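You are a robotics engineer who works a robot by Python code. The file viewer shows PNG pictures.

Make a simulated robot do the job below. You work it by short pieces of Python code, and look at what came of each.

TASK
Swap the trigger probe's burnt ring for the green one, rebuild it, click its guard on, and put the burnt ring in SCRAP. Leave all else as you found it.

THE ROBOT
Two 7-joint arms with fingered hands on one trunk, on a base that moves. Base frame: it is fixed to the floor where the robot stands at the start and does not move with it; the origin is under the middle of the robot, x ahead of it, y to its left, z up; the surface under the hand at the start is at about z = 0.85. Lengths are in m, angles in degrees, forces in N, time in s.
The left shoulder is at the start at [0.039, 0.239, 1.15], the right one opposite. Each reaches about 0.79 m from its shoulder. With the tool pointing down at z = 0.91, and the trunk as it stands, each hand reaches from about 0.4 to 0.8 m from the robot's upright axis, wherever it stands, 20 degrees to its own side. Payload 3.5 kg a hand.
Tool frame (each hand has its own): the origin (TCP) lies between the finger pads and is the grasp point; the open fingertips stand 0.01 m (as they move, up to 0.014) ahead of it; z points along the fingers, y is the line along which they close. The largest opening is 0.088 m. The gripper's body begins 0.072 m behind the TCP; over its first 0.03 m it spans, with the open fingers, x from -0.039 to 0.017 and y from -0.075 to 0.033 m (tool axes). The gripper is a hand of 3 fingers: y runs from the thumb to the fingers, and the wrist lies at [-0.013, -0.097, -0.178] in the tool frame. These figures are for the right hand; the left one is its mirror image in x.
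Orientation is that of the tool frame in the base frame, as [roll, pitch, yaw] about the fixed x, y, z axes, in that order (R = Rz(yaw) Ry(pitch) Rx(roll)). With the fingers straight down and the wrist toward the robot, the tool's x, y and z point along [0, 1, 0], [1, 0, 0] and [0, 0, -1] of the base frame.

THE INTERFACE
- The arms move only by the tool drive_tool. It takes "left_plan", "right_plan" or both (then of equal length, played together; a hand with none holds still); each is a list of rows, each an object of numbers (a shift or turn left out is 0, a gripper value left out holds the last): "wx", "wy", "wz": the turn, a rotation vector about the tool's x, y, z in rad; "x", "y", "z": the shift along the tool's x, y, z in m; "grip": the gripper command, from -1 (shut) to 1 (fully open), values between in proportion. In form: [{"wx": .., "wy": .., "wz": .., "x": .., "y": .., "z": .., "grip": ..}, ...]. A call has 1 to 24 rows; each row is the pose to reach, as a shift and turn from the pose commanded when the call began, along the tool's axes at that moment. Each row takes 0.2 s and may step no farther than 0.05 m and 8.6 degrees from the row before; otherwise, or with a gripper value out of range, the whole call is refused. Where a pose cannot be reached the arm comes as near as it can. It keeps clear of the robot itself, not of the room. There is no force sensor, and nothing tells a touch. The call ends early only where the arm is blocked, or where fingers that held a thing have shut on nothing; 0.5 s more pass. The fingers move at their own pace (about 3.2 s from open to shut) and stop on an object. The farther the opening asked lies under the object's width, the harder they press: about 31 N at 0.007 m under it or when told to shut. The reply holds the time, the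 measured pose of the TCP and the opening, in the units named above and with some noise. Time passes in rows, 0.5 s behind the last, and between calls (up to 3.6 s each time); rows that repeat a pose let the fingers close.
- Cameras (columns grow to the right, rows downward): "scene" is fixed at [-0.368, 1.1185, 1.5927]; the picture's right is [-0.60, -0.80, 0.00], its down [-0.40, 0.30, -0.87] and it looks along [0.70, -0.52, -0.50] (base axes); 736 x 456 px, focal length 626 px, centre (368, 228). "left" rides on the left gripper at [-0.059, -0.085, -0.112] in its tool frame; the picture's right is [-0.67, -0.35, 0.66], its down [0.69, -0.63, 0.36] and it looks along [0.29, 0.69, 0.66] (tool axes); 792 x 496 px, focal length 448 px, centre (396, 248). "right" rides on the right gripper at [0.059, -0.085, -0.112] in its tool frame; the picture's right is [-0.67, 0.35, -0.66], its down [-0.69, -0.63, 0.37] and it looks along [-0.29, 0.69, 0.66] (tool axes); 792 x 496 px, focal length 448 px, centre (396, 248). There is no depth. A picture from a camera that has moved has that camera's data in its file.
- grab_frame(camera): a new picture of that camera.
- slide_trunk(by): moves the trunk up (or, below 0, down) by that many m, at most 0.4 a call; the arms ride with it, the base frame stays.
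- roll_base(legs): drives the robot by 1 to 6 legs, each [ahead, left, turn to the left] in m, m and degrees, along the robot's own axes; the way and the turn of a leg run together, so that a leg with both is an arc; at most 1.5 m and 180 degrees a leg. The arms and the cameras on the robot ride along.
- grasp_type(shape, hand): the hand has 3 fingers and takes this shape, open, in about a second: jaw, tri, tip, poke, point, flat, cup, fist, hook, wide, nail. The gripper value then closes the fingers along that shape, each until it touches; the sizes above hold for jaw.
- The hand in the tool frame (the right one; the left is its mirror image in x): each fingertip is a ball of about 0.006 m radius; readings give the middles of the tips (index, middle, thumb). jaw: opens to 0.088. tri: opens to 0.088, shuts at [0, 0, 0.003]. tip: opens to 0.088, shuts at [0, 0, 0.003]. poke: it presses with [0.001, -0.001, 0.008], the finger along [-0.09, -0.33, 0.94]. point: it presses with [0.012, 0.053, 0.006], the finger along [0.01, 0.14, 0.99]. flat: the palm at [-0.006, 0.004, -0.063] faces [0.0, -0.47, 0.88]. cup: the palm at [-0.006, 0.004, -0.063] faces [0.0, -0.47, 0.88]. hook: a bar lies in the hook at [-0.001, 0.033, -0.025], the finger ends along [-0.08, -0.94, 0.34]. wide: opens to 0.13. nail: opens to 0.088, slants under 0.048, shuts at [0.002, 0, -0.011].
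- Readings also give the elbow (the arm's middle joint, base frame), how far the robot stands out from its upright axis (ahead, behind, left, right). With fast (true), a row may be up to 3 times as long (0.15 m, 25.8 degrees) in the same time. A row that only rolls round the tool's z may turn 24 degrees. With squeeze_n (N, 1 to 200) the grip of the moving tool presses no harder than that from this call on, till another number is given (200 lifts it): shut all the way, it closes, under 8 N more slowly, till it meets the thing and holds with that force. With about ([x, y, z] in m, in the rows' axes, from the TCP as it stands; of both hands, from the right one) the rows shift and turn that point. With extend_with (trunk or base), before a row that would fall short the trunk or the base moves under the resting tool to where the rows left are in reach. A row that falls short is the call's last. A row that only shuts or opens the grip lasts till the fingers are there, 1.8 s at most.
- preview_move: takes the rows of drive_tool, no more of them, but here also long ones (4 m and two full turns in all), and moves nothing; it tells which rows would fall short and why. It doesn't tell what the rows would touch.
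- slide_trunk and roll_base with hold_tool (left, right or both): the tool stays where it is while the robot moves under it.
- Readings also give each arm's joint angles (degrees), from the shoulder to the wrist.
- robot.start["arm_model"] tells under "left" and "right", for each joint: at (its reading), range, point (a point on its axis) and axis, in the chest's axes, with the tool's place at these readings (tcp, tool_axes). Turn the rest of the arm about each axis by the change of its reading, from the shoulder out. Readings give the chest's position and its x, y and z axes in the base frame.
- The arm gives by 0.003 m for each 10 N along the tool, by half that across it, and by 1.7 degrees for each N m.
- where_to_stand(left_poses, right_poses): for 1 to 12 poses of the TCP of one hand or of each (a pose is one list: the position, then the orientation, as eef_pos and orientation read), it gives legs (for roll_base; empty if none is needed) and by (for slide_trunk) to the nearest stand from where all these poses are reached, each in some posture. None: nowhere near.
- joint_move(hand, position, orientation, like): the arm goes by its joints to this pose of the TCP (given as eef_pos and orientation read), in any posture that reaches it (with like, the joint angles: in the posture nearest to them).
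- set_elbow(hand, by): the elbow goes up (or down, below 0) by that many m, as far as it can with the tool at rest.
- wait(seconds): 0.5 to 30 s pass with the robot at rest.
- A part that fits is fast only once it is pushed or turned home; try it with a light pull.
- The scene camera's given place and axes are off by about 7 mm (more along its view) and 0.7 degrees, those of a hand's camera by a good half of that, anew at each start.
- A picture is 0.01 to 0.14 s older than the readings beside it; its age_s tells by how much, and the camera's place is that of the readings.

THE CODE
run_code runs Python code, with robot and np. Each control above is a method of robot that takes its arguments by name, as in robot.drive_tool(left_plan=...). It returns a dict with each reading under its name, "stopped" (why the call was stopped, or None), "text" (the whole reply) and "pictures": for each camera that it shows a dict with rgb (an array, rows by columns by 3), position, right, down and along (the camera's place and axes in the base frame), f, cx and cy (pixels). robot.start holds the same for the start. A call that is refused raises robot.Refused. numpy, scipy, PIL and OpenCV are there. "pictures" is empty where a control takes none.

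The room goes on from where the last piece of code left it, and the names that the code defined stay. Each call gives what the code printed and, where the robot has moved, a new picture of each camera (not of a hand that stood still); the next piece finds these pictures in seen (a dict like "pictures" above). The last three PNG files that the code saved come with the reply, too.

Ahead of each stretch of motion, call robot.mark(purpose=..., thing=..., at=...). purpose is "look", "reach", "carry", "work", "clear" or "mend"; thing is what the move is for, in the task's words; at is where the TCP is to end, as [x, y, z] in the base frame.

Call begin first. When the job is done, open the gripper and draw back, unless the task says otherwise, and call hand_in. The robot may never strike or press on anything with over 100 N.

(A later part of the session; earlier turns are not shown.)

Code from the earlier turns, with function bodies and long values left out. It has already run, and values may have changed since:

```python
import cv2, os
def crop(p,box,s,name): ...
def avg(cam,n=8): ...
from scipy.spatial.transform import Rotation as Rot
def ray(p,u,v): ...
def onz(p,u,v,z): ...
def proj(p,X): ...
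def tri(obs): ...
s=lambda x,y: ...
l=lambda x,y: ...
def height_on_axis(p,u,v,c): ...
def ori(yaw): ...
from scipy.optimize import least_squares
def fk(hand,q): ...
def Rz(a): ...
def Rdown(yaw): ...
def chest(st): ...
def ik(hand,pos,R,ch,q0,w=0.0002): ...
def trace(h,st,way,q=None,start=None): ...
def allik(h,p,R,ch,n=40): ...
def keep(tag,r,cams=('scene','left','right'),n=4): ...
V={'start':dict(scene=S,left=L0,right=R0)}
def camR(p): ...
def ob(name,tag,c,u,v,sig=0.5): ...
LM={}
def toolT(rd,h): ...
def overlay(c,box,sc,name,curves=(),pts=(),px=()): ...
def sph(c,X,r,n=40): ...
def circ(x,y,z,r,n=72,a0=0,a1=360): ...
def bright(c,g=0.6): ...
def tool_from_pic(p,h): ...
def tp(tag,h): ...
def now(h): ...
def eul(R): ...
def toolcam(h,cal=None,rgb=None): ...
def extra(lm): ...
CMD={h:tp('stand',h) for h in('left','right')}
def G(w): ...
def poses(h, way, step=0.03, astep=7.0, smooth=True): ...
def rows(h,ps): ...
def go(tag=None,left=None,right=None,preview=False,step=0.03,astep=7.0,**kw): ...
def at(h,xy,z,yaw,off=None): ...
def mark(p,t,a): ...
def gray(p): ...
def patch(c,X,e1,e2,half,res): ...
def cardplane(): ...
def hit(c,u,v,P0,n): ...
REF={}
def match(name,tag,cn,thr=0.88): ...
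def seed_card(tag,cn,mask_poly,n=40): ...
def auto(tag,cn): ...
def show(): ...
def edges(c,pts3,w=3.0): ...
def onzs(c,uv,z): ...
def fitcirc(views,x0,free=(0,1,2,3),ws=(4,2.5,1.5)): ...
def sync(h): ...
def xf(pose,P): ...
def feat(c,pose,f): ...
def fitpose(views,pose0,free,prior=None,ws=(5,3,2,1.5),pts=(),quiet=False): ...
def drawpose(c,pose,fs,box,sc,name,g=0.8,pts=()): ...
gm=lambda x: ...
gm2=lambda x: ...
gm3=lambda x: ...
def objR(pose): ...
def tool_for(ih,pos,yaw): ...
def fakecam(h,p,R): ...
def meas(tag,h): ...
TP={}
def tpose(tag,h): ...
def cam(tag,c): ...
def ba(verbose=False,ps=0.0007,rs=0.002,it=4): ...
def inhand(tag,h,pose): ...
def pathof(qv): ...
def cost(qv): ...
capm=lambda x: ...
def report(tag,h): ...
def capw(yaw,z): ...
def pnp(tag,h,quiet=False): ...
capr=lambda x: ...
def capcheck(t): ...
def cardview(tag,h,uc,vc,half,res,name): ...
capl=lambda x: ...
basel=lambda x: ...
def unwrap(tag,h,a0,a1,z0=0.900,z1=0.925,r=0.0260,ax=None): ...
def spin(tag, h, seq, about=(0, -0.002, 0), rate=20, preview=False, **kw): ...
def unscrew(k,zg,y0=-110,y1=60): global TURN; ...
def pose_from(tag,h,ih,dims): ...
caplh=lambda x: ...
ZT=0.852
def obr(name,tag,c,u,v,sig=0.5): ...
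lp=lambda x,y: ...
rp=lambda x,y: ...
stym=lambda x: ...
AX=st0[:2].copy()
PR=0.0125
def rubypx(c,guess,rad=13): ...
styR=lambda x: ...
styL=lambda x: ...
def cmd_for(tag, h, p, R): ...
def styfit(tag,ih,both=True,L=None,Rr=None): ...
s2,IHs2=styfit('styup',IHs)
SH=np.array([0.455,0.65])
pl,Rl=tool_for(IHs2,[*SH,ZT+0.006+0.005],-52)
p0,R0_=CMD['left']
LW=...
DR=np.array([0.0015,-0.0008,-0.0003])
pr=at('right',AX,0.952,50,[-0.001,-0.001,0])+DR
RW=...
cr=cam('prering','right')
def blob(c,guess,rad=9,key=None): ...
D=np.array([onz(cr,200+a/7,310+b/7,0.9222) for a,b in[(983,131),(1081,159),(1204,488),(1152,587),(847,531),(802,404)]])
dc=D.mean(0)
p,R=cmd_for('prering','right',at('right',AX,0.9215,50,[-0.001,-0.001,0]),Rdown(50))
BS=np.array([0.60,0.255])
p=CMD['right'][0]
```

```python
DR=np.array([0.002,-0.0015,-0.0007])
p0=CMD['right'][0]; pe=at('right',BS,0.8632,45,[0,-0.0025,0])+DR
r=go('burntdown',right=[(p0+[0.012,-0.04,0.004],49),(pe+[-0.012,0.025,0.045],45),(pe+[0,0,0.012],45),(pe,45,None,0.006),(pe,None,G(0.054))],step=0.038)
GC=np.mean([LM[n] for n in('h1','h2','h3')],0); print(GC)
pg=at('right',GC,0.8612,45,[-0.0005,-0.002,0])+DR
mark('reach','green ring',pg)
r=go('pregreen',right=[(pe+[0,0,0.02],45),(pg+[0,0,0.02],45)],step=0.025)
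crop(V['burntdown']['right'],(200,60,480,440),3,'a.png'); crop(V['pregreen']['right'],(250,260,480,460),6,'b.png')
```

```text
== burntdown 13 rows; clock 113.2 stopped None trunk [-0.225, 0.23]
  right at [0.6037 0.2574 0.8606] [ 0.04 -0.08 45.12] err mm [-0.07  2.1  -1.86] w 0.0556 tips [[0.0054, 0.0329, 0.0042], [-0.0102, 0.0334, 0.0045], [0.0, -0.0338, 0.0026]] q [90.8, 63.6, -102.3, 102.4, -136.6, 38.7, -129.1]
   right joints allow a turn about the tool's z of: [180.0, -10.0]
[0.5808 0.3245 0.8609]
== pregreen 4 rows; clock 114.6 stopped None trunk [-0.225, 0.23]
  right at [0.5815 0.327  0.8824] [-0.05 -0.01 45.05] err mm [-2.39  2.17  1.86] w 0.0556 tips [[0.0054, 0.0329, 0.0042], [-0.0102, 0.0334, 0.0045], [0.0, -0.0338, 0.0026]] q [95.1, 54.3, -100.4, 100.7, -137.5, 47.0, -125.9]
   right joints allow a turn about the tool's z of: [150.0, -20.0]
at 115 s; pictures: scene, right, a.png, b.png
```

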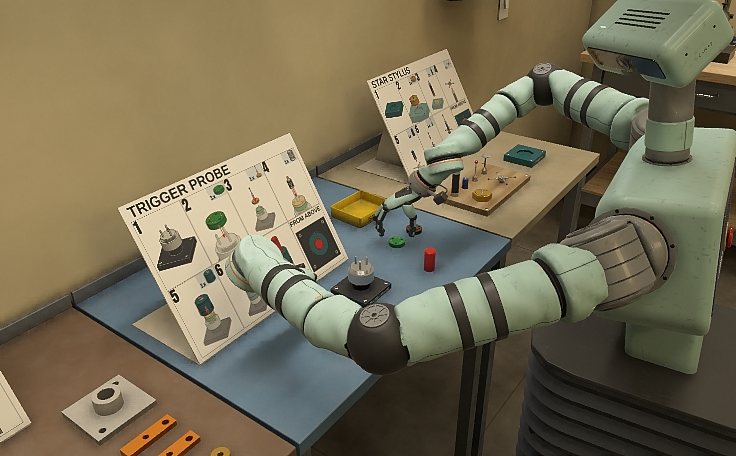

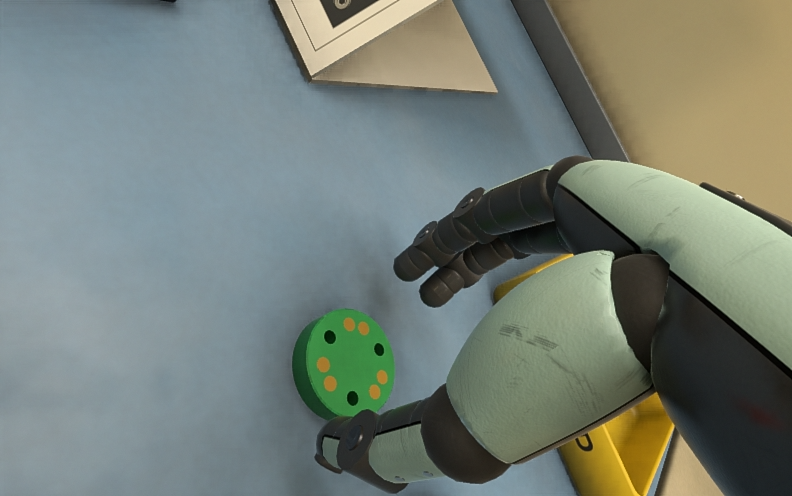

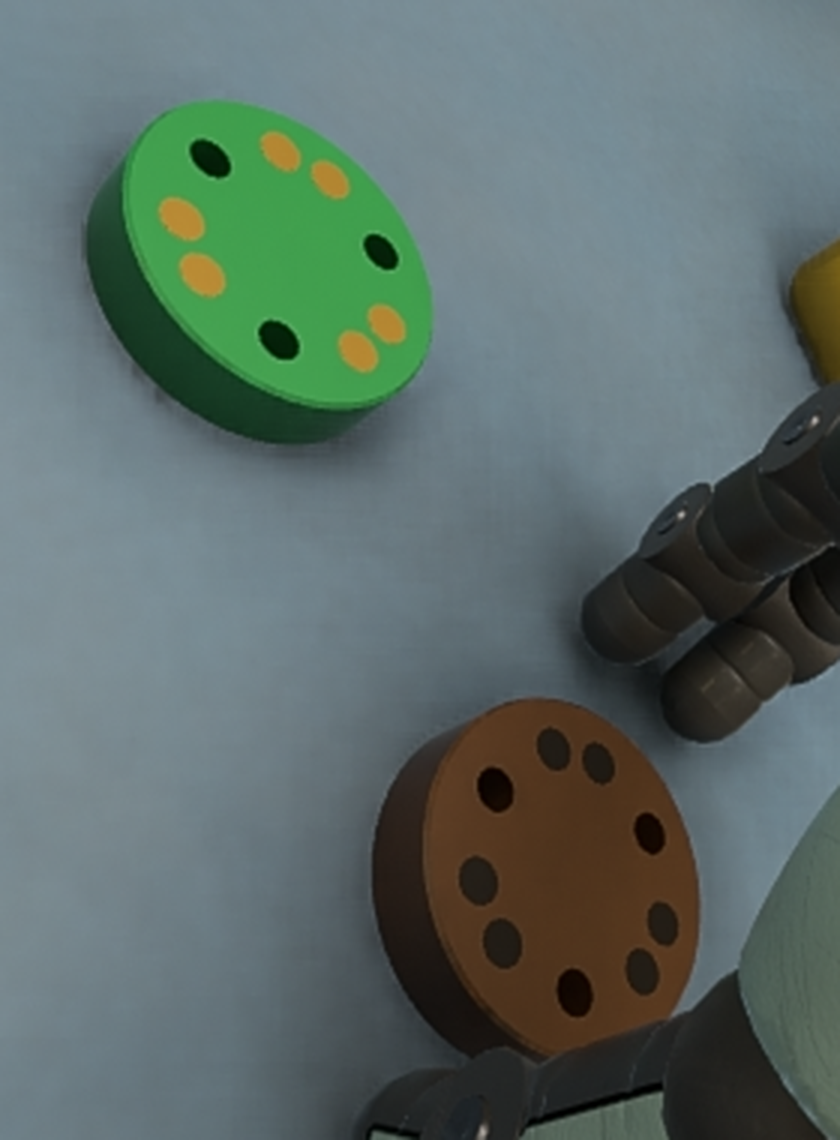

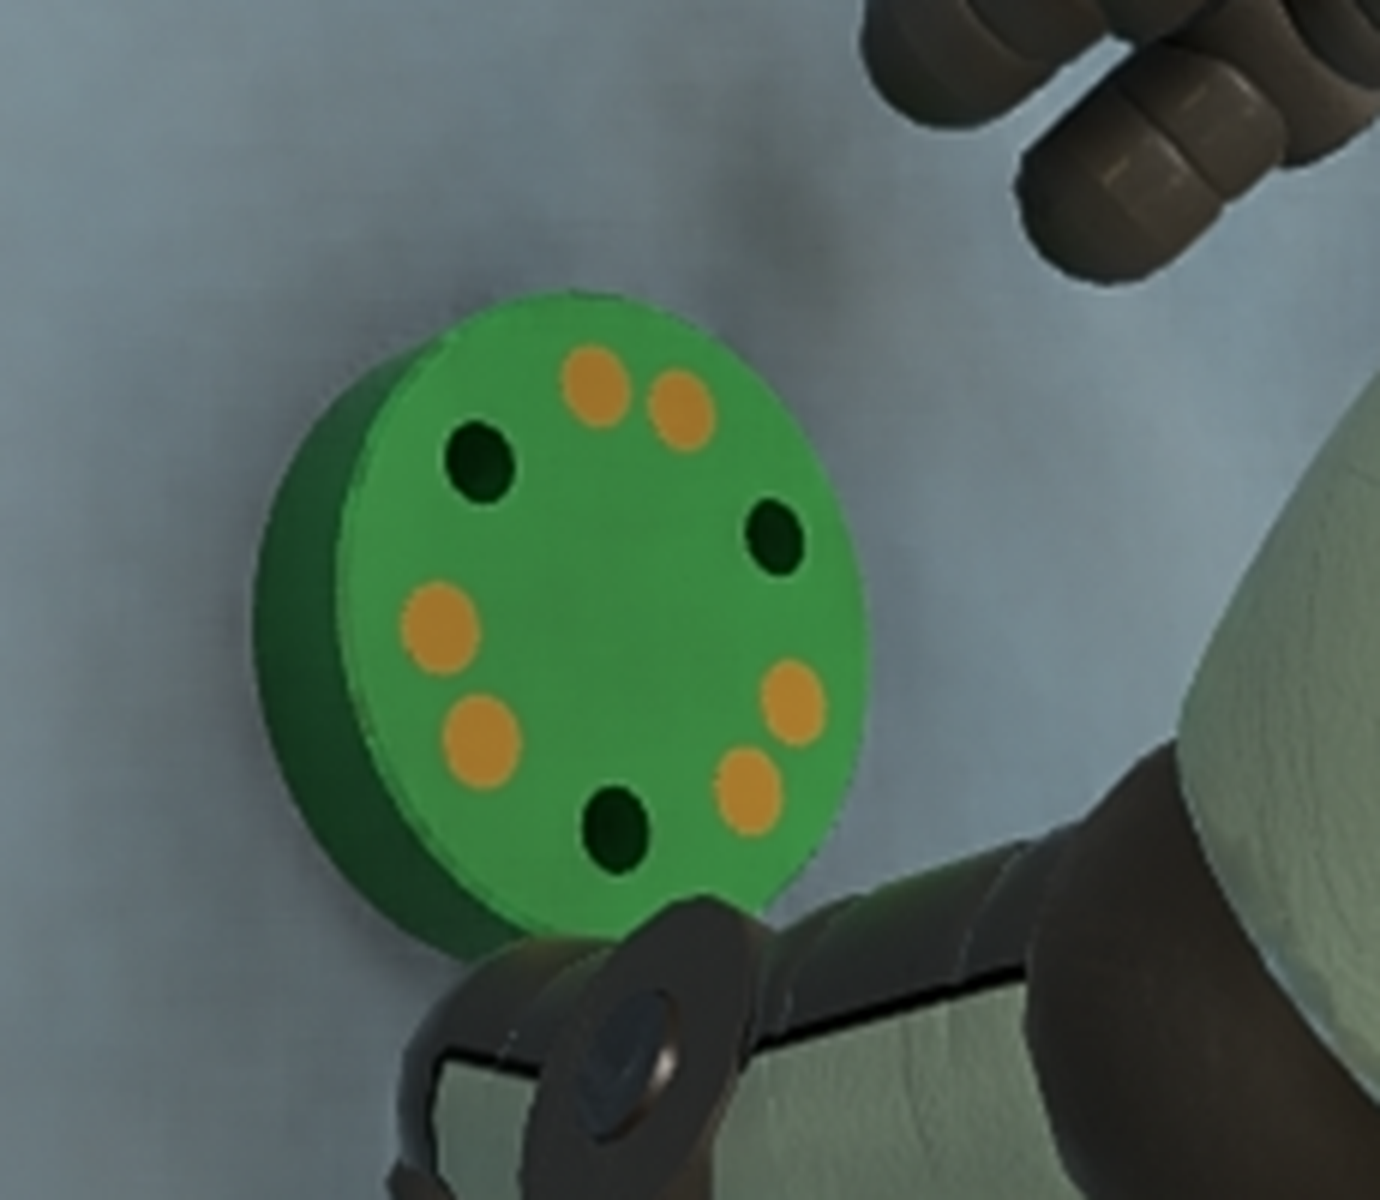

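```python
def ringm(vis=(17,137,257),pads=(62.7,91.3,182.7,211.3,302.7,331.3),rim=(90,270),bot=(-80,50)):
    return lambda x:[('o',0,PR,a,0.0021) for a in vis]+[('o',0,0.013,a,0.0024) for a in pads]+([('c',-0.0003,0.0191,*rim)] if rim else [])+([('c',-0.0098,0.0191,*bot)] if bot else [])
rm=ringm(); rmh=ringm(vis=(17,137),rim=(110,270),bot=(-80,25))
b0=fitpose([(cam('prering','right'),ringm(vis=(),bot=(-80,60),rim=(90,270)))],[*AX,0.9222,0,0,0],range(6),ws=(3,2,1.5))
b1=fitpose([(cam('ringgrip','right'),ringm(vis=(),pads=(62.7,91.3,182.7,211.3,331.3),rim=(110,270),bot=(-80,25)))],[*AX,0.9222,0,0,0],range(6),ws=(3,2,1.5))
IHb=inhand('ringgrip','right',b1)
b2=fitpose([(cam('ringup','right'),rmh)],pose_from('ringup','right',IHb,b1),range(6),ws=(3,2,1.5)); print(IHb[0],inhand('ringup','right',b2)[0])
for t,hs in(('burntdown',[(200+381/3,60+252/3),(200+279/3,60+340/3),(200+210/3,60+158/3)]),('pregreen',[(250+775/6,260+538/6),(250+616/6,260+830/6),(250+480/6,260+462/6)])):
    for n,uv in zip(('h1','h2','h3'),hs): obr(n,t,'right',*uv,0.3)
obr('cardBR','pregreen','right',312,76.5,0.7)
for t in('prering','ringgrip','ringup'): auto(t,'right')
for t,d in(('ringgrip',0),('ringup',-1.5)):
    for n,a in dict(sNR=(1049,291),sNL=(1240,541),sFL=(776,1027),cardBR=(478,879),pinA=(487,203),pinB=(503,274),pinC=(387,382)).items(): obr(n,t,'left',220+a[0]/5,(a[1]+d)/5,0.6)
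for n,a in dict(pinB=(942,180),pinC=(1284,272),pinA=(1099,606)).items(): obr(n,'prering','right',200+a[0]/7,310+a[1]/7)
ba(); show(); 
c=cam('pregreen','right'); GC=np.mean([LM[n] for n in('h1','h2','h3')],0)
gr=fitpose([(c,rm),(cam('burntdown','right'),rm)],[*GC,0,0,-4.7],(0,1,2,5),ws=(3,2,1.5))
bu=fitpose([(cam('burntdown','right'),rm)],[*onz(cam('burntdown','right'),200+573/3,60+870/3,gr[2]),0,0,-5],(0,1,5),ws=(4,2,1.5))
print(tpose('burntdown','right')[0],tpose('pregreen','right')[0]-CMD['right'][0])
```

```text
pose [0.48197, 0.50042, 0.92118] tilt [ 0.09 -0.25] yaw 0.19 [] med 0.2 n 180 sd [0.0003 0.0001 0.0004 0.0088 0.008  0.2807]
pose [0.48202, 0.50083, 0.92184] tilt [-0.31  0.09] yaw -1.25 [] med 0.18 n 143 sd [0.0003 0.0001 0.0004 0.0081 0.0069 0.2761]
pose [0.4809, 0.50186, 0.94701] tilt [-0.16 -1.  ] yaw -1.39 [] med 0.2 n 210 sd [0.0003 0.0001 0.0004 0.0072 0.0066 0.2532]
[-0.0001 -0.0014  0.0016] [-0.0001 -0.002   0.0011]
prering right matched 17
ringgrip right matched 12
ringup right matched 16
rms 0.29 []
scene [ 0.0008 -0.0042 -0.0017  0.0034  0.0023  0.0075]
left [-0.0047 -0.0032  0.0035  0.001   0.0007  0.0027]
right [-0.0033 -0.0015  0.007   0.0032  0.0021 -0.0014]
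ball3 [0.6562 0.6404 1.0585]
ball4 [0.678  0.5416 1.046 ]
cardBL [0.4717 0.8546 0.8558]
cardBR [0.5916 0.4536 0.8558]
cardTR [0.7332 0.4981 1.1162]
cs2 [0.5983 0.4795 0.88  ]
gtop [0.4809 0.5006 0.9993]
h1 [0.5928 0.3275 0.861 ]
h2 [0.5769 0.313  0.861 ]
ring [0.579  0.3249 0.8609]
sFL [0.5047 0.5454 0.8657]
sNL [0.4358 0.5243 0.8656]
sNR [0.457  0.4554 0.8657]
pNLb [0.4254 0.5293 0.8523]
pNRb [0.4519 0.4452 0.8514]
sFR [0.5254 0.4762 0.8662]
h3 [0.5722 0.3341 0.861 ]
ruby [0.4805 0.5001 0.9889]
pinA [0.4781 0.4883 0.931 ]
pinB [0.4717 0.5089 0.9311]
pinC [0.4927 0.5039 0.9312]
pose [0.58085, 0.32497, 0.86082] tilt [0. 0.] yaw -4.8 [] med 0.35 n 482 sd [0.0001 0.0001 0.0001 0.1639]
pose [0.60182, 0.25484, 0.86082] tilt [0. 0.] yaw -4.44 [] med 0.29 n 239 sd [0.     0.     0.1989]
[0.6037 0.2572 0.8605] [-0.0029  0.0019  0.0015]
at 115 s; pictures: none, as the robot has not moved
```

```python
DR=np.array([0.0018,-0.0019,-0.0003])
pg=at('right',gr[:2],0.8612,45,[-0.0005,-0.0018,0])+DR
r=go('greengrip',right=[(pg+[0,0,0.006],45),(pg,45,None,0.006),(pg,None,-1)],squeeze_n=8)
g2=fitpose([(cam('greengrip','right'),rmh)],gr,range(6),ws=(7,4,2,1.5)); IHr=inhand('greengrip','right',g2); print(IHr[0])
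drawpose(cam('greengrip','right'),g2,rmh,(290,260,470,430),7,'a.png')
```

```text
== greengrip 3 rows; clock 117.1 stopped None trunk [-0.225, 0.23]
  right at [0.5817 0.3264 0.863 ] [ 0.04 -0.01 45.13] err mm [-1.83  1.72  2.05] w 0.0318 tips [[0.0044, 0.0199, 0.0029], [-0.0088, 0.0193, 0.0034], [0.0001, -0.0257, 0.0022]] q [92.6, 53.0, -100.4, 99.3, -140.2, 45.9, -124.2]
   right joints allow a turn about the tool's z of: [150.0, -20.0]
pose [0.58085, 0.32479, 0.86104] tilt [0.25 0.  ] yaw -7.23 [] med 0.28 n 206 sd [0.0003 0.0001 0.0004 0.0075 0.0072 0.2747]
[-0.0005 -0.0018  0.0019]
at 117 s; pictures: scene, right, a.png
```

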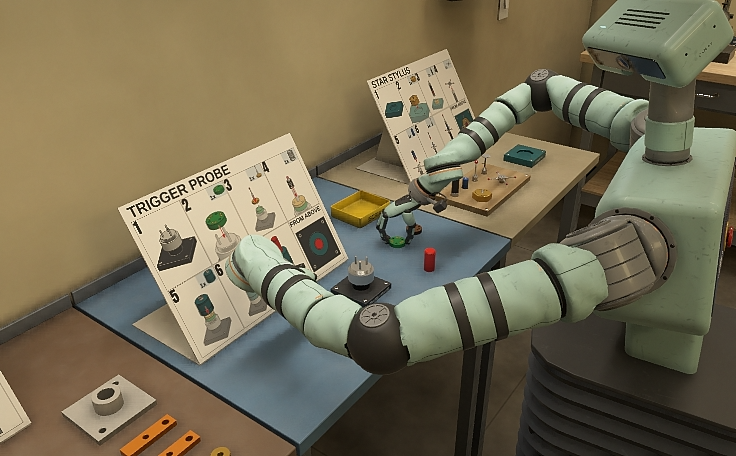

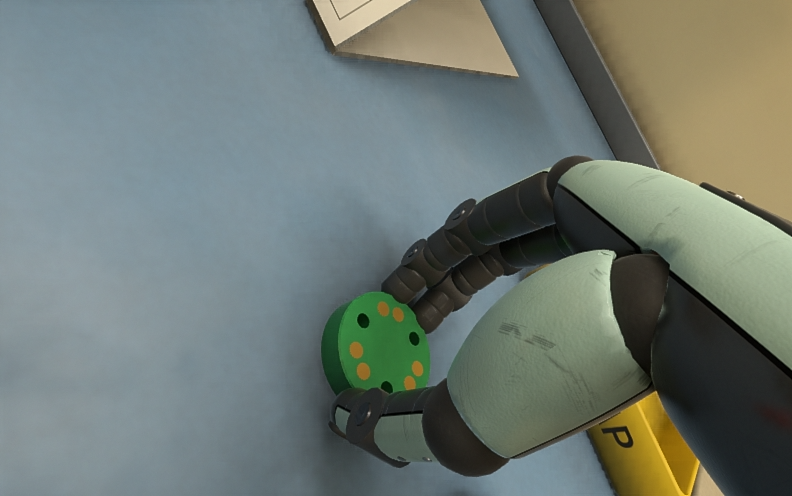

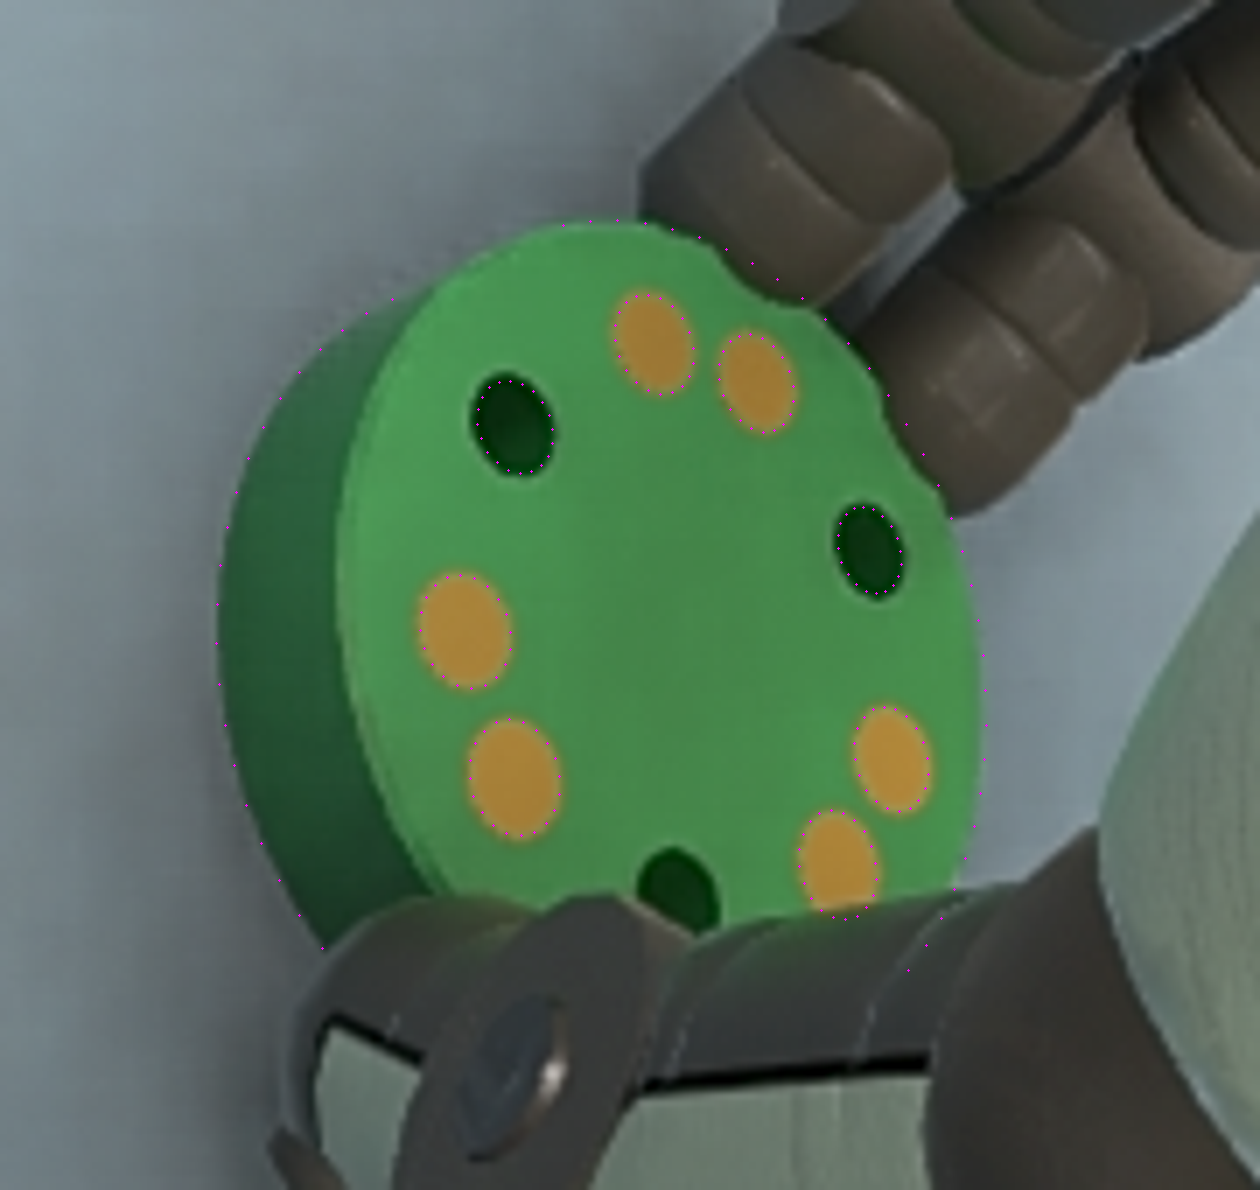

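```python
PIN=np.array([LM[n] for n in('pinC','pinB','pinA')]); AX=PIN.mean(0)[:2]; print(AX,np.degrees(np.arctan2(*(PIN[:,:2]-AX)[:,::-1].T)))
p,R=cmd_for('greengrip','right',*tool_for(IHr,[*AX,0.9462],0)); p0=CMD['right'][0]
mark('carry','green ring',p-[0,0,0.024])
r=go('greenover',right=[(p0+[0,0,0.02],None,None,0.01),(p0+[-0.025,0.045,0.075],47),(p+[0.02,-0.035,0.012],R),(p+[0,0,0.006],R,None,0.02),(p,R)],step=0.035)
REF['Lp']=('ringup','left',220+1240/5,539.5/5,'flat',0.005)
def pnpL(tag,ref='ringup'):
    # left camera stands still: carry its fitted pose over by image shifts of fixed marks
    a,b=gray(V[ref]['left']),gray(V[tag]['left']); c0=cam(ref,'left'); X=np.array([LM[n] for n in('sNR','sNL','sFL','cardBR')]); U=proj(c0,X)
    U2,st,_=cv2.calcOpticalFlowPyrLK(a.astype(np.uint8),np.clip(b*a.mean()/b.mean(),0,255).astype(np.uint8),np.float32(U-.5),None,winSize=(21,21))
    p0,R0=tpose(ref,'left')
    f=lambda d:np.r_[((proj(fakecam('left',p0+d[:3],Rot.from_rotvec(d[3:]).as_matrix()@R0),X)-U2-.5)/0.15).ravel(),d[:3]/0.001,d[3:]/0.001]
    d=least_squares(f,np.zeros(6),x_scale=0.001).x; TP[(tag,'left')]=(p0+d[:3],Rot.from_rotvec(d[3:]).as_matrix()@R0)
REF.pop('Lp')
rmL=lambda x:[('c',-0.0003,0.0191,-40,200),('c',-0.0098,0.0191,-40,85),('s',-0.009,-0.001,0.0191,1)]
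def ringfit(tag,ih):
    pnp(tag,'right'); pnpL(tag); cr,cl=cam(tag,'right'),cam(tag,'left')
    x=fitpose([(cr,rmh)],pose_from(tag,'right',ih,g2),range(6),ws=(5,3,2,1.5))
    x=fitpose([(cr,rmh),(cl,rmL)],x,range(6),ws=(3,2,1.5))
    print('off mm',np.round((xf(x,[0,0,-0.01])[0]-[*AX,0.9115])*1000,2))
    drawpose(cl,x,rmL,(240,0,420,150),8,'a.png',pts=list(PIN)+list(xf(x,[Rz(a)@[PR,0,-0.01] for a in(17,137,257)])))
    drawpose(cr,x,rmh,(250,260,470,460),6,'b.png',pts=PIN)
    ih2=inhand(tag,'right',x); print('in hand',ih2[0]); return x,ih2
g3,IHr=ringfit('greenover',IHr)
```

```text
[0.4808 0.5003] [  16.5599  136.8674 -102.6488]
== greenover 13 rows; clock 120.7 stopped None trunk [-0.225, 0.23]
  right at [0.4808 0.5003 0.9481] [-0.1   0.05 52.68] err mm [-2.52 -0.05  2.  ] w 0.0302 tips [[0.0044, 0.0199, 0.0029], [-0.0087, 0.0191, 0.0038], [-0.0014, -0.0253, 0.0021]] q [107.9, 28.2, -95.8, 88.0, -127.8, 57.4, -128.5]
   right joints allow a turn about the tool's z of: [80.0, -20.0]
greenover right true [0.4813 0.5007 0.9483] [-0.1   0.02 52.62] marks 18 med 0.12 true-cmd [-2.09  0.32  2.21]
pose [0.48107, 0.49859, 0.94612] tilt [0.14 1.  ] yaw 1.66 [] med 0.31 n 207 sd [0.0003 0.0001 0.0004 0.0078 0.007  0.2867]
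pose [0.48061, 0.49847, 0.94663] tilt [-0.34  1.03] yaw 1.5 [] med 0.33 n 290 sd [0.0001 0.     0.0001 0.0043 0.0045 0.2473]
off mm [-0.41 -1.93 25.13]
in hand [-0.0008 -0.0021  0.0016]
at 121 s; pictures: scene, right, a.png, b.png
```

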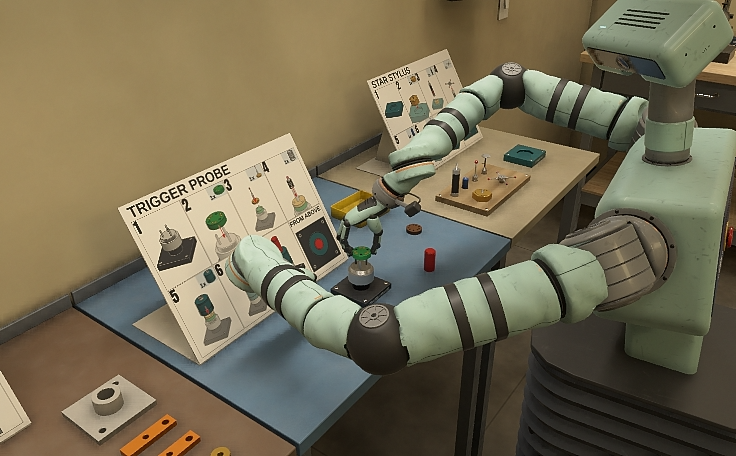

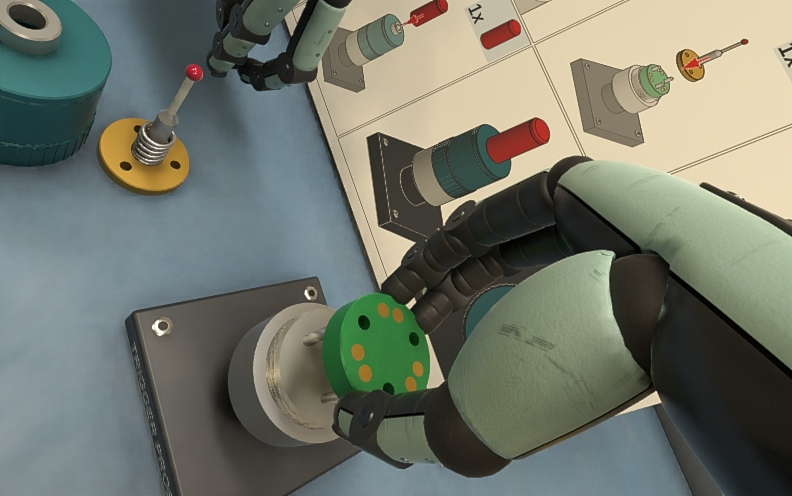

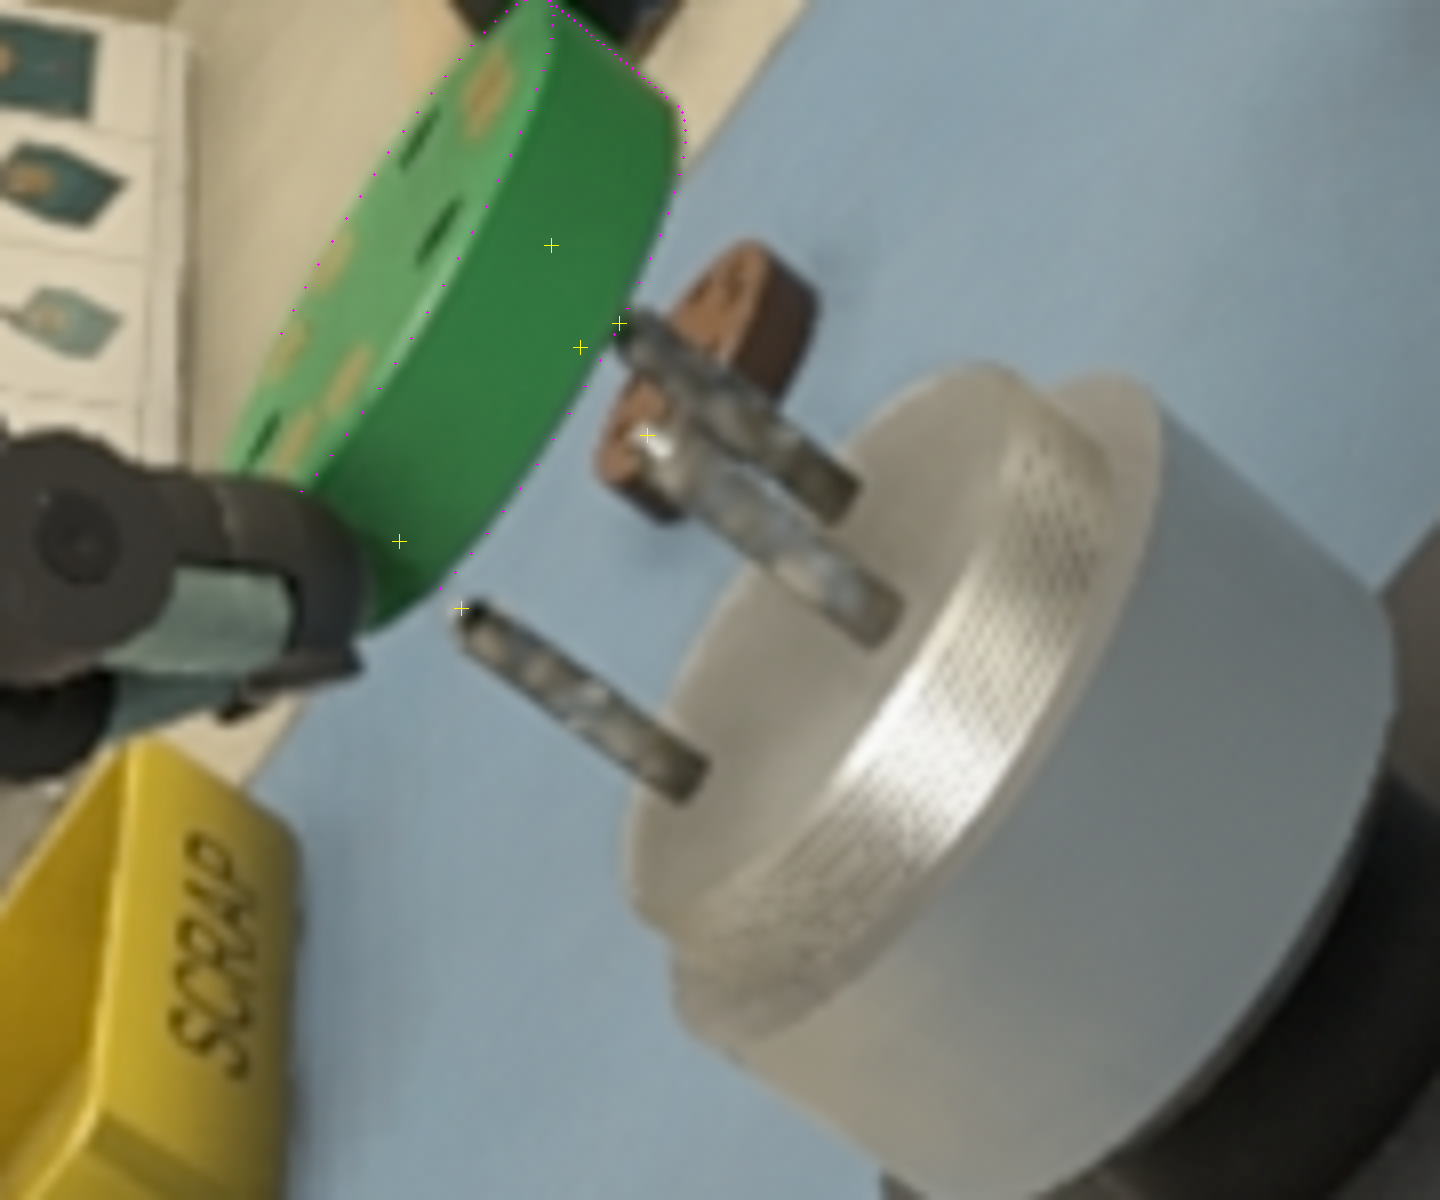

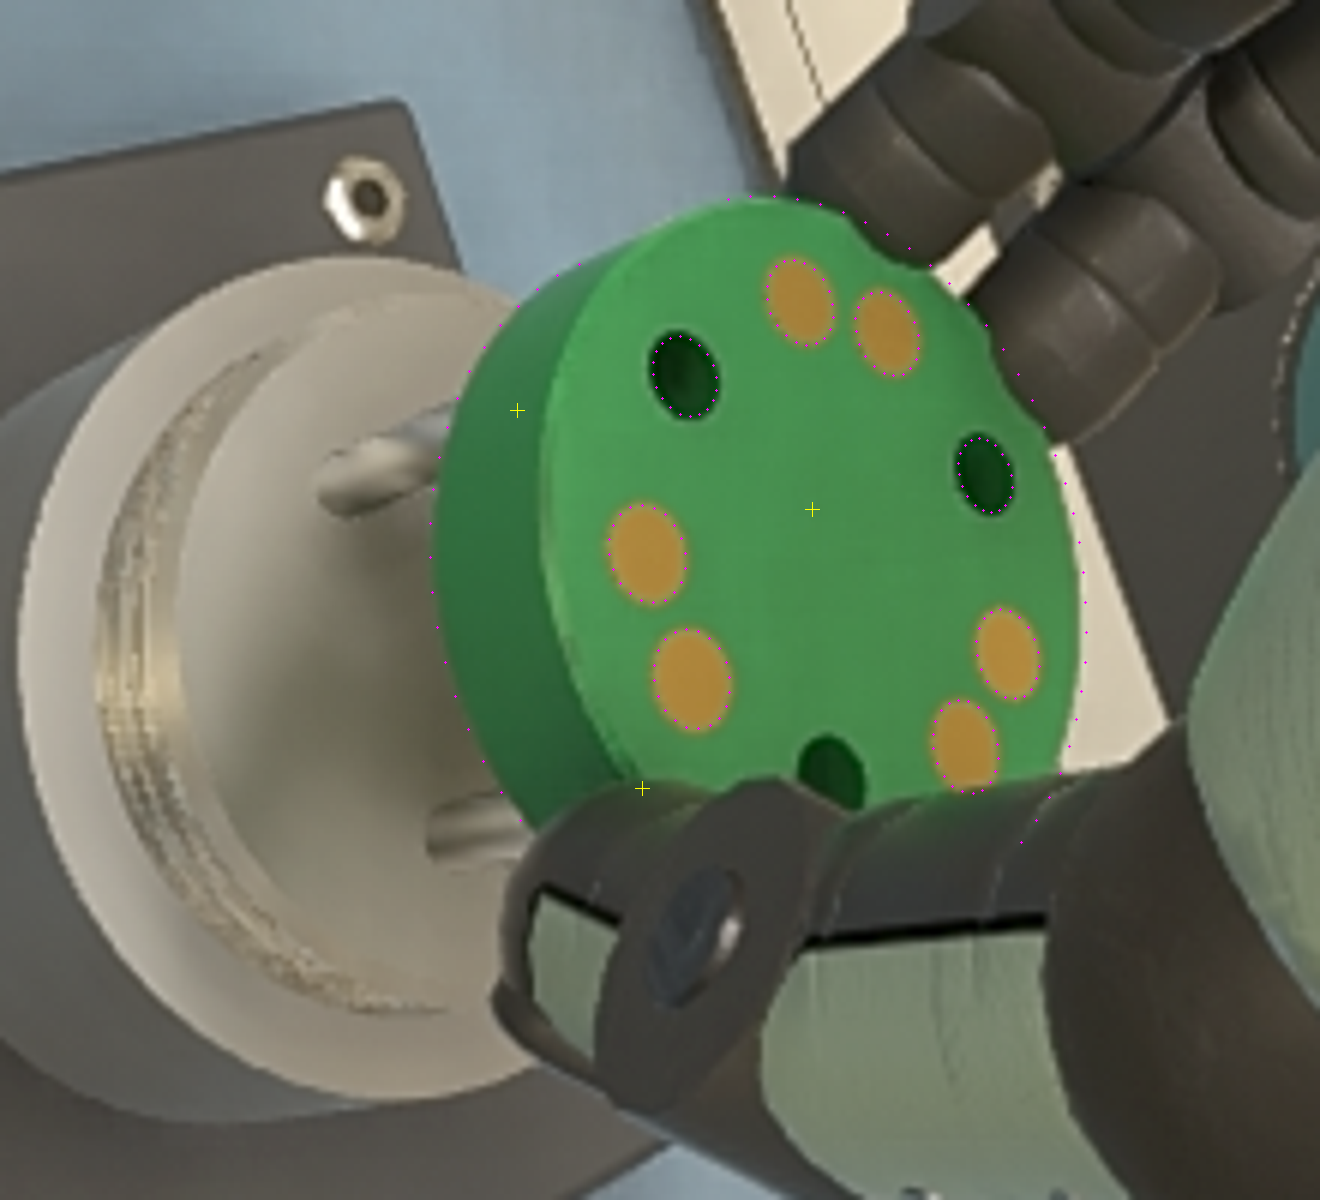

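```python
p,R=cmd_for('greenover','right',*tool_for(IHr,[*AX,0.9425],0))
r=go('greennear',right=[(p+[0,0,0.0015],R),(p,R)])
g4,IHr=ringfit('greennear',IHr)
```

```text
== greennear 2 rows; clock 121.3 stopped None trunk [-0.225, 0.23]
  right at [0.4818 0.5034 0.9442] [-0.55 -0.85 51.17] err mm [-1.79  1.25  2.3 ] w 0.0302 tips [[0.0044, 0.0199, 0.0029], [-0.0087, 0.0191, 0.0038], [0.0004, -0.0251, 0.0016]] q [107.9, 27.3, -96.4, 88.0, -130.5, 58.2, -125.3]
   right joints allow a turn about the tool's z of: [80.0, -30.0]
greennear right true [0.4816 0.503  0.9443] [-0.58 -0.86 51.07] marks 16 med 0.11 true-cmd [-2.    0.77  2.34]
pose [0.48091, 0.50117, 0.94223] tilt [ 0.27 -0.08] yaw -1.7 [] med 0.28 n 203 sd [0.0003 0.0001 0.0004 0.0076 0.0072 0.2792]
pose [0.4804, 0.50104, 0.94281] tilt [ 0.14 -0.09] yaw -1.74 [] med 0.28 n 289 sd [0.0001 0.     0.0001 0.0046 0.0045 0.2407]
off mm [-0.43  0.73 21.31]
in hand [-0.0002 -0.0023  0.0014]
at 121 s; pictures: scene, right, a.png, b.png
```

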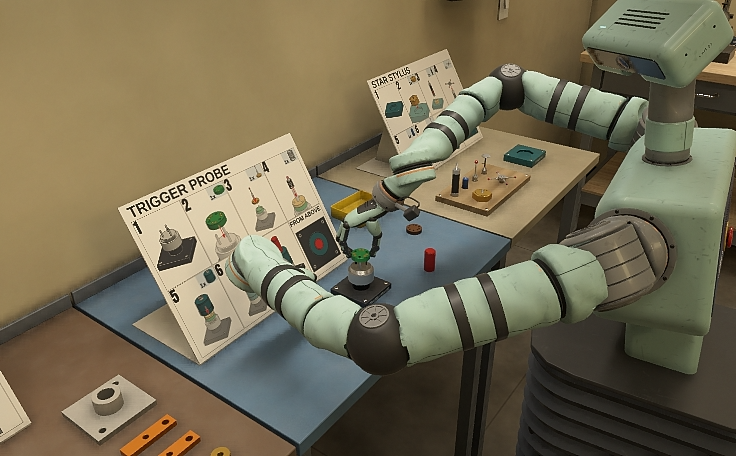

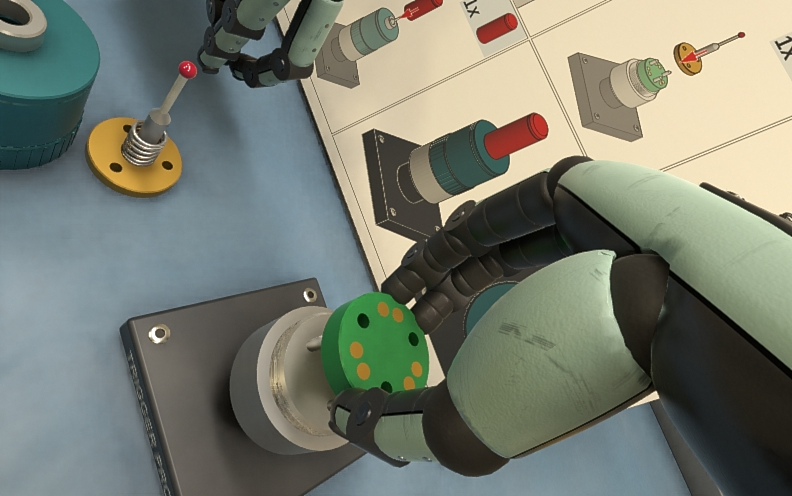

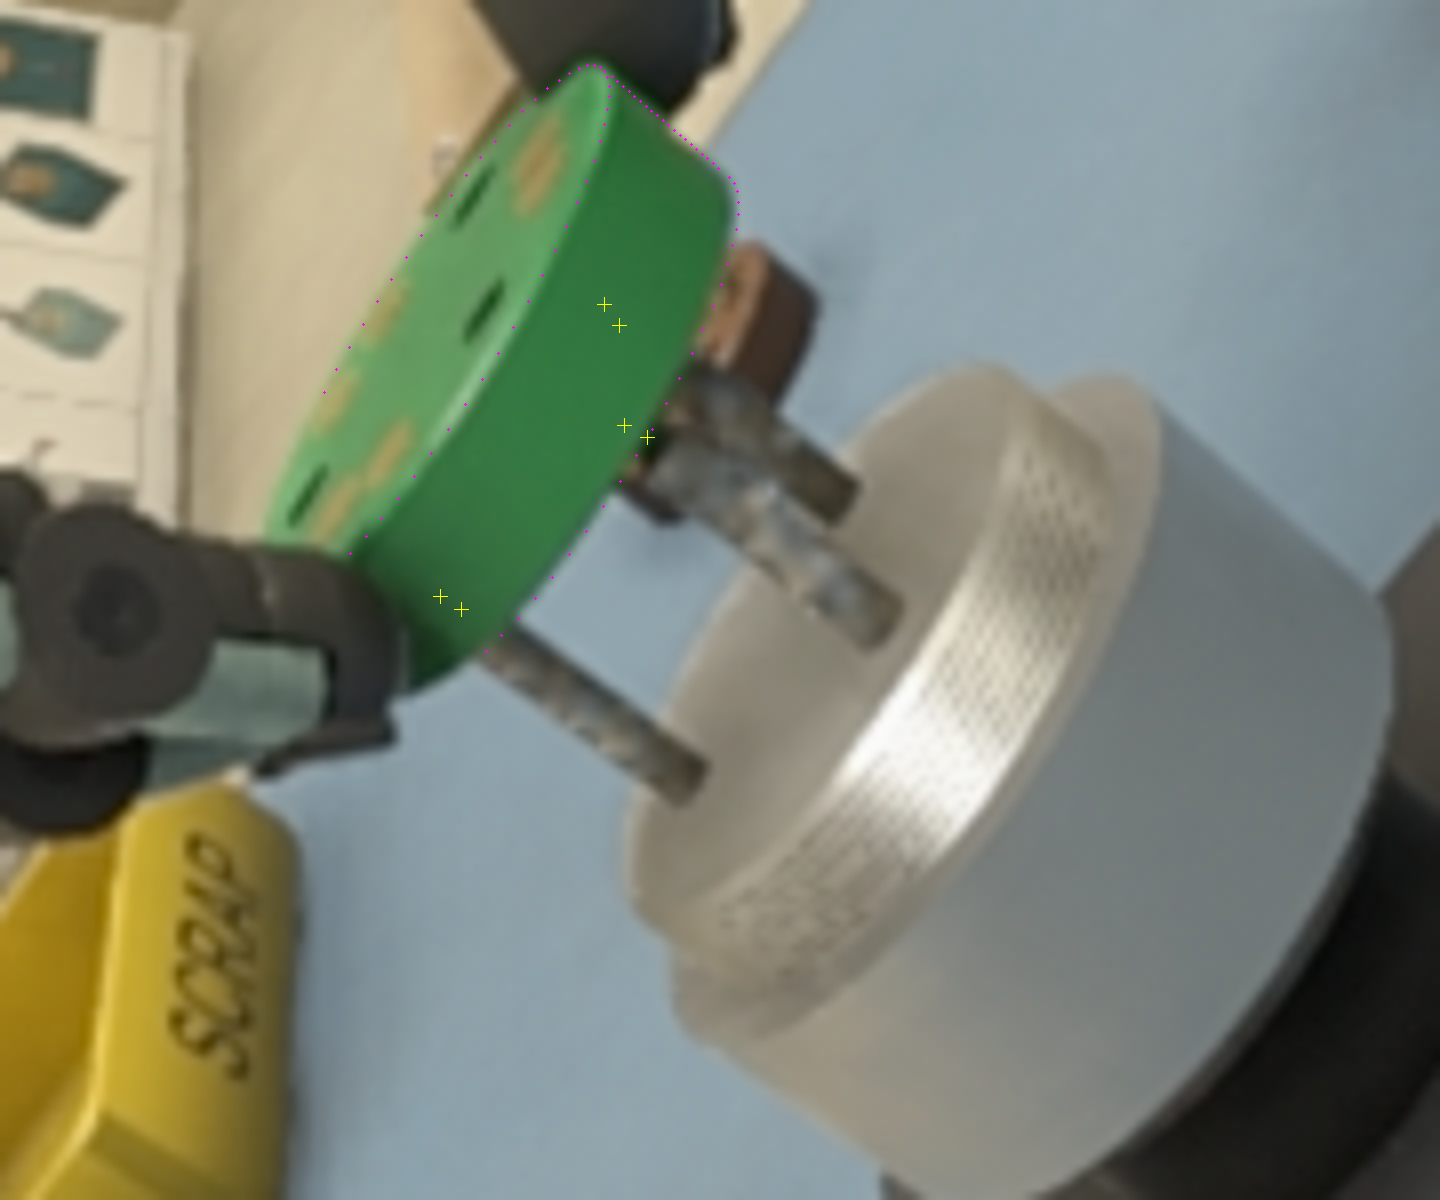

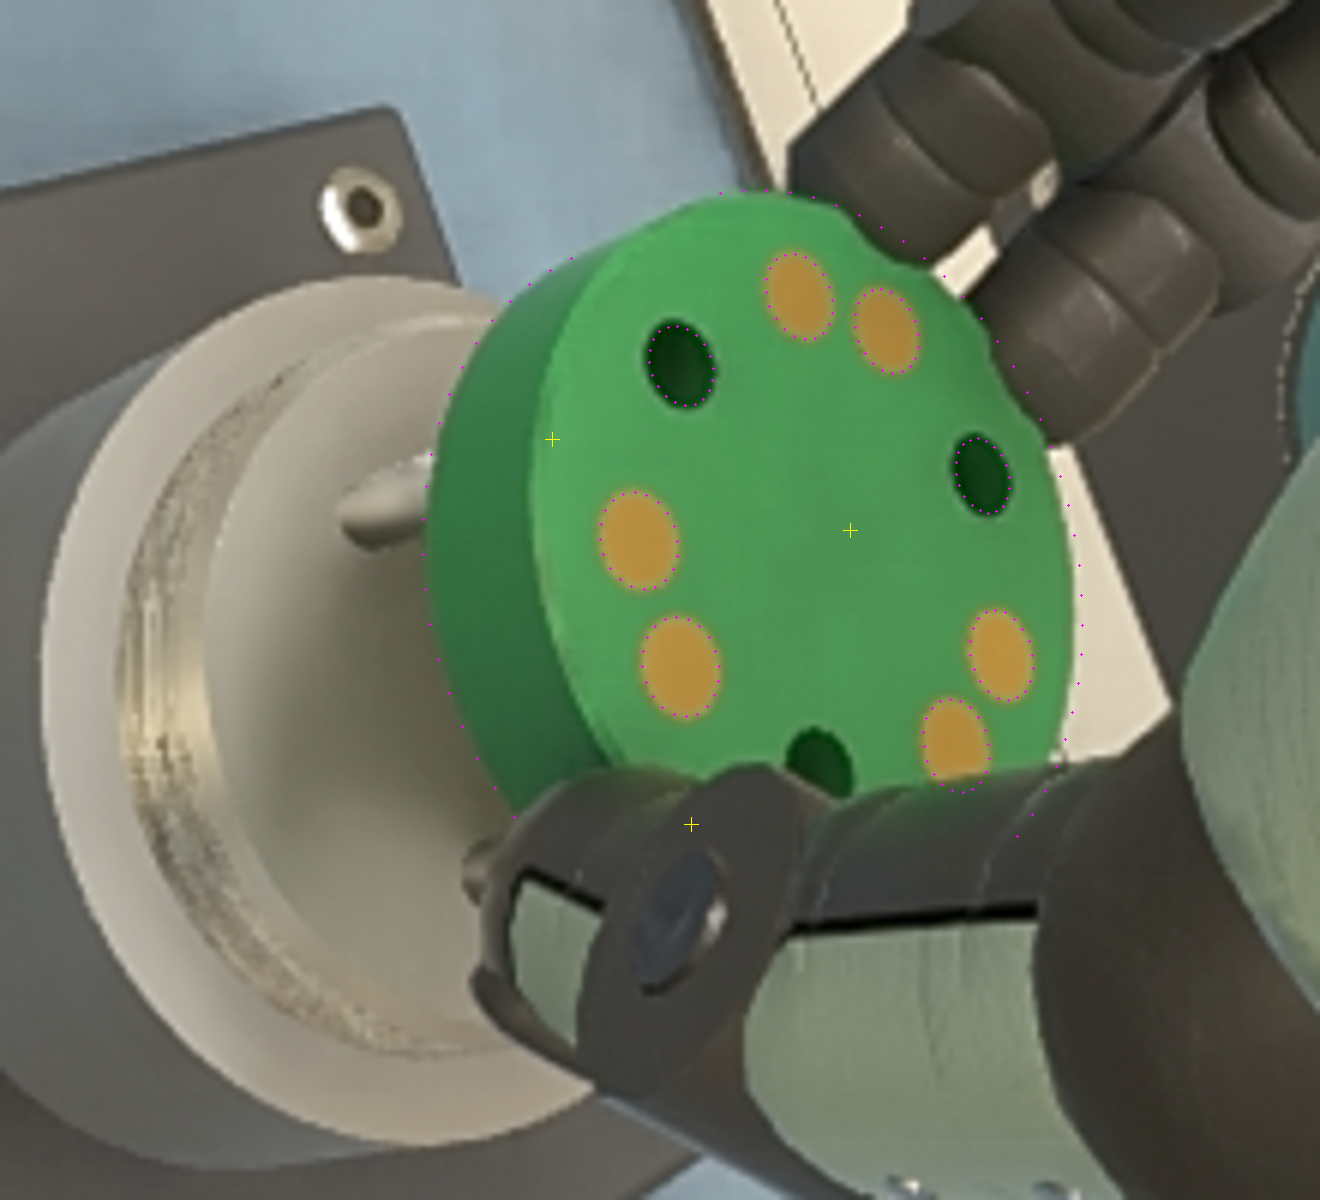

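```python
p=CMD['right'][0]+[0.0003,-0.0006,0]; R=Rz(1.1)@CMD['right'][1]
r=go('greenin1',right=[(p-[0,0,0.001],R),(p-[0,0,0.0052],R,None,0.0014)])
g5,IHr5=ringfit('greenin1',IHr)
```

```text
== greenin1 4 rows; clock 122.4 stopped None trunk [-0.225, 0.23]
  right at [0.4817 0.5037 0.9369] [-0.63 -0.76 51.98] err mm [-2.21  2.07  0.18] w 0.0302 tips [[0.0044, 0.0199, 0.0029], [-0.0087, 0.0191, 0.0038], [0.0004, -0.0251, 0.0016]] q [107.1, 27.1, -96.7, 87.6, -130.7, 57.2, -125.8]
   right joints allow a turn about the tool's z of: [80.0, -30.0]
greenin1 right true [0.482  0.5029 0.937 ] [-0.63 -0.76 51.95] marks 15 med 0.08 true-cmd [-1.89  1.29  0.28]
pose [0.48132, 0.50109, 0.93496] tilt [ 0.13 -0.19] yaw -0.88 [] med 0.3 n 203 sd [0.0003 0.0001 0.0004 0.0076 0.0072 0.2785]
pose [0.48078, 0.50094, 0.9356] tilt [-0.14 -0.22] yaw -0.98 [] med 0.3 n 290 sd [0.0001 0.     0.0001 0.0048 0.0046 0.2469]
off mm [-0.02  0.58 14.1 ]
in hand [-0.0002 -0.0023  0.0014]
at 122 s; pictures: scene, right, a.png, b.png
```

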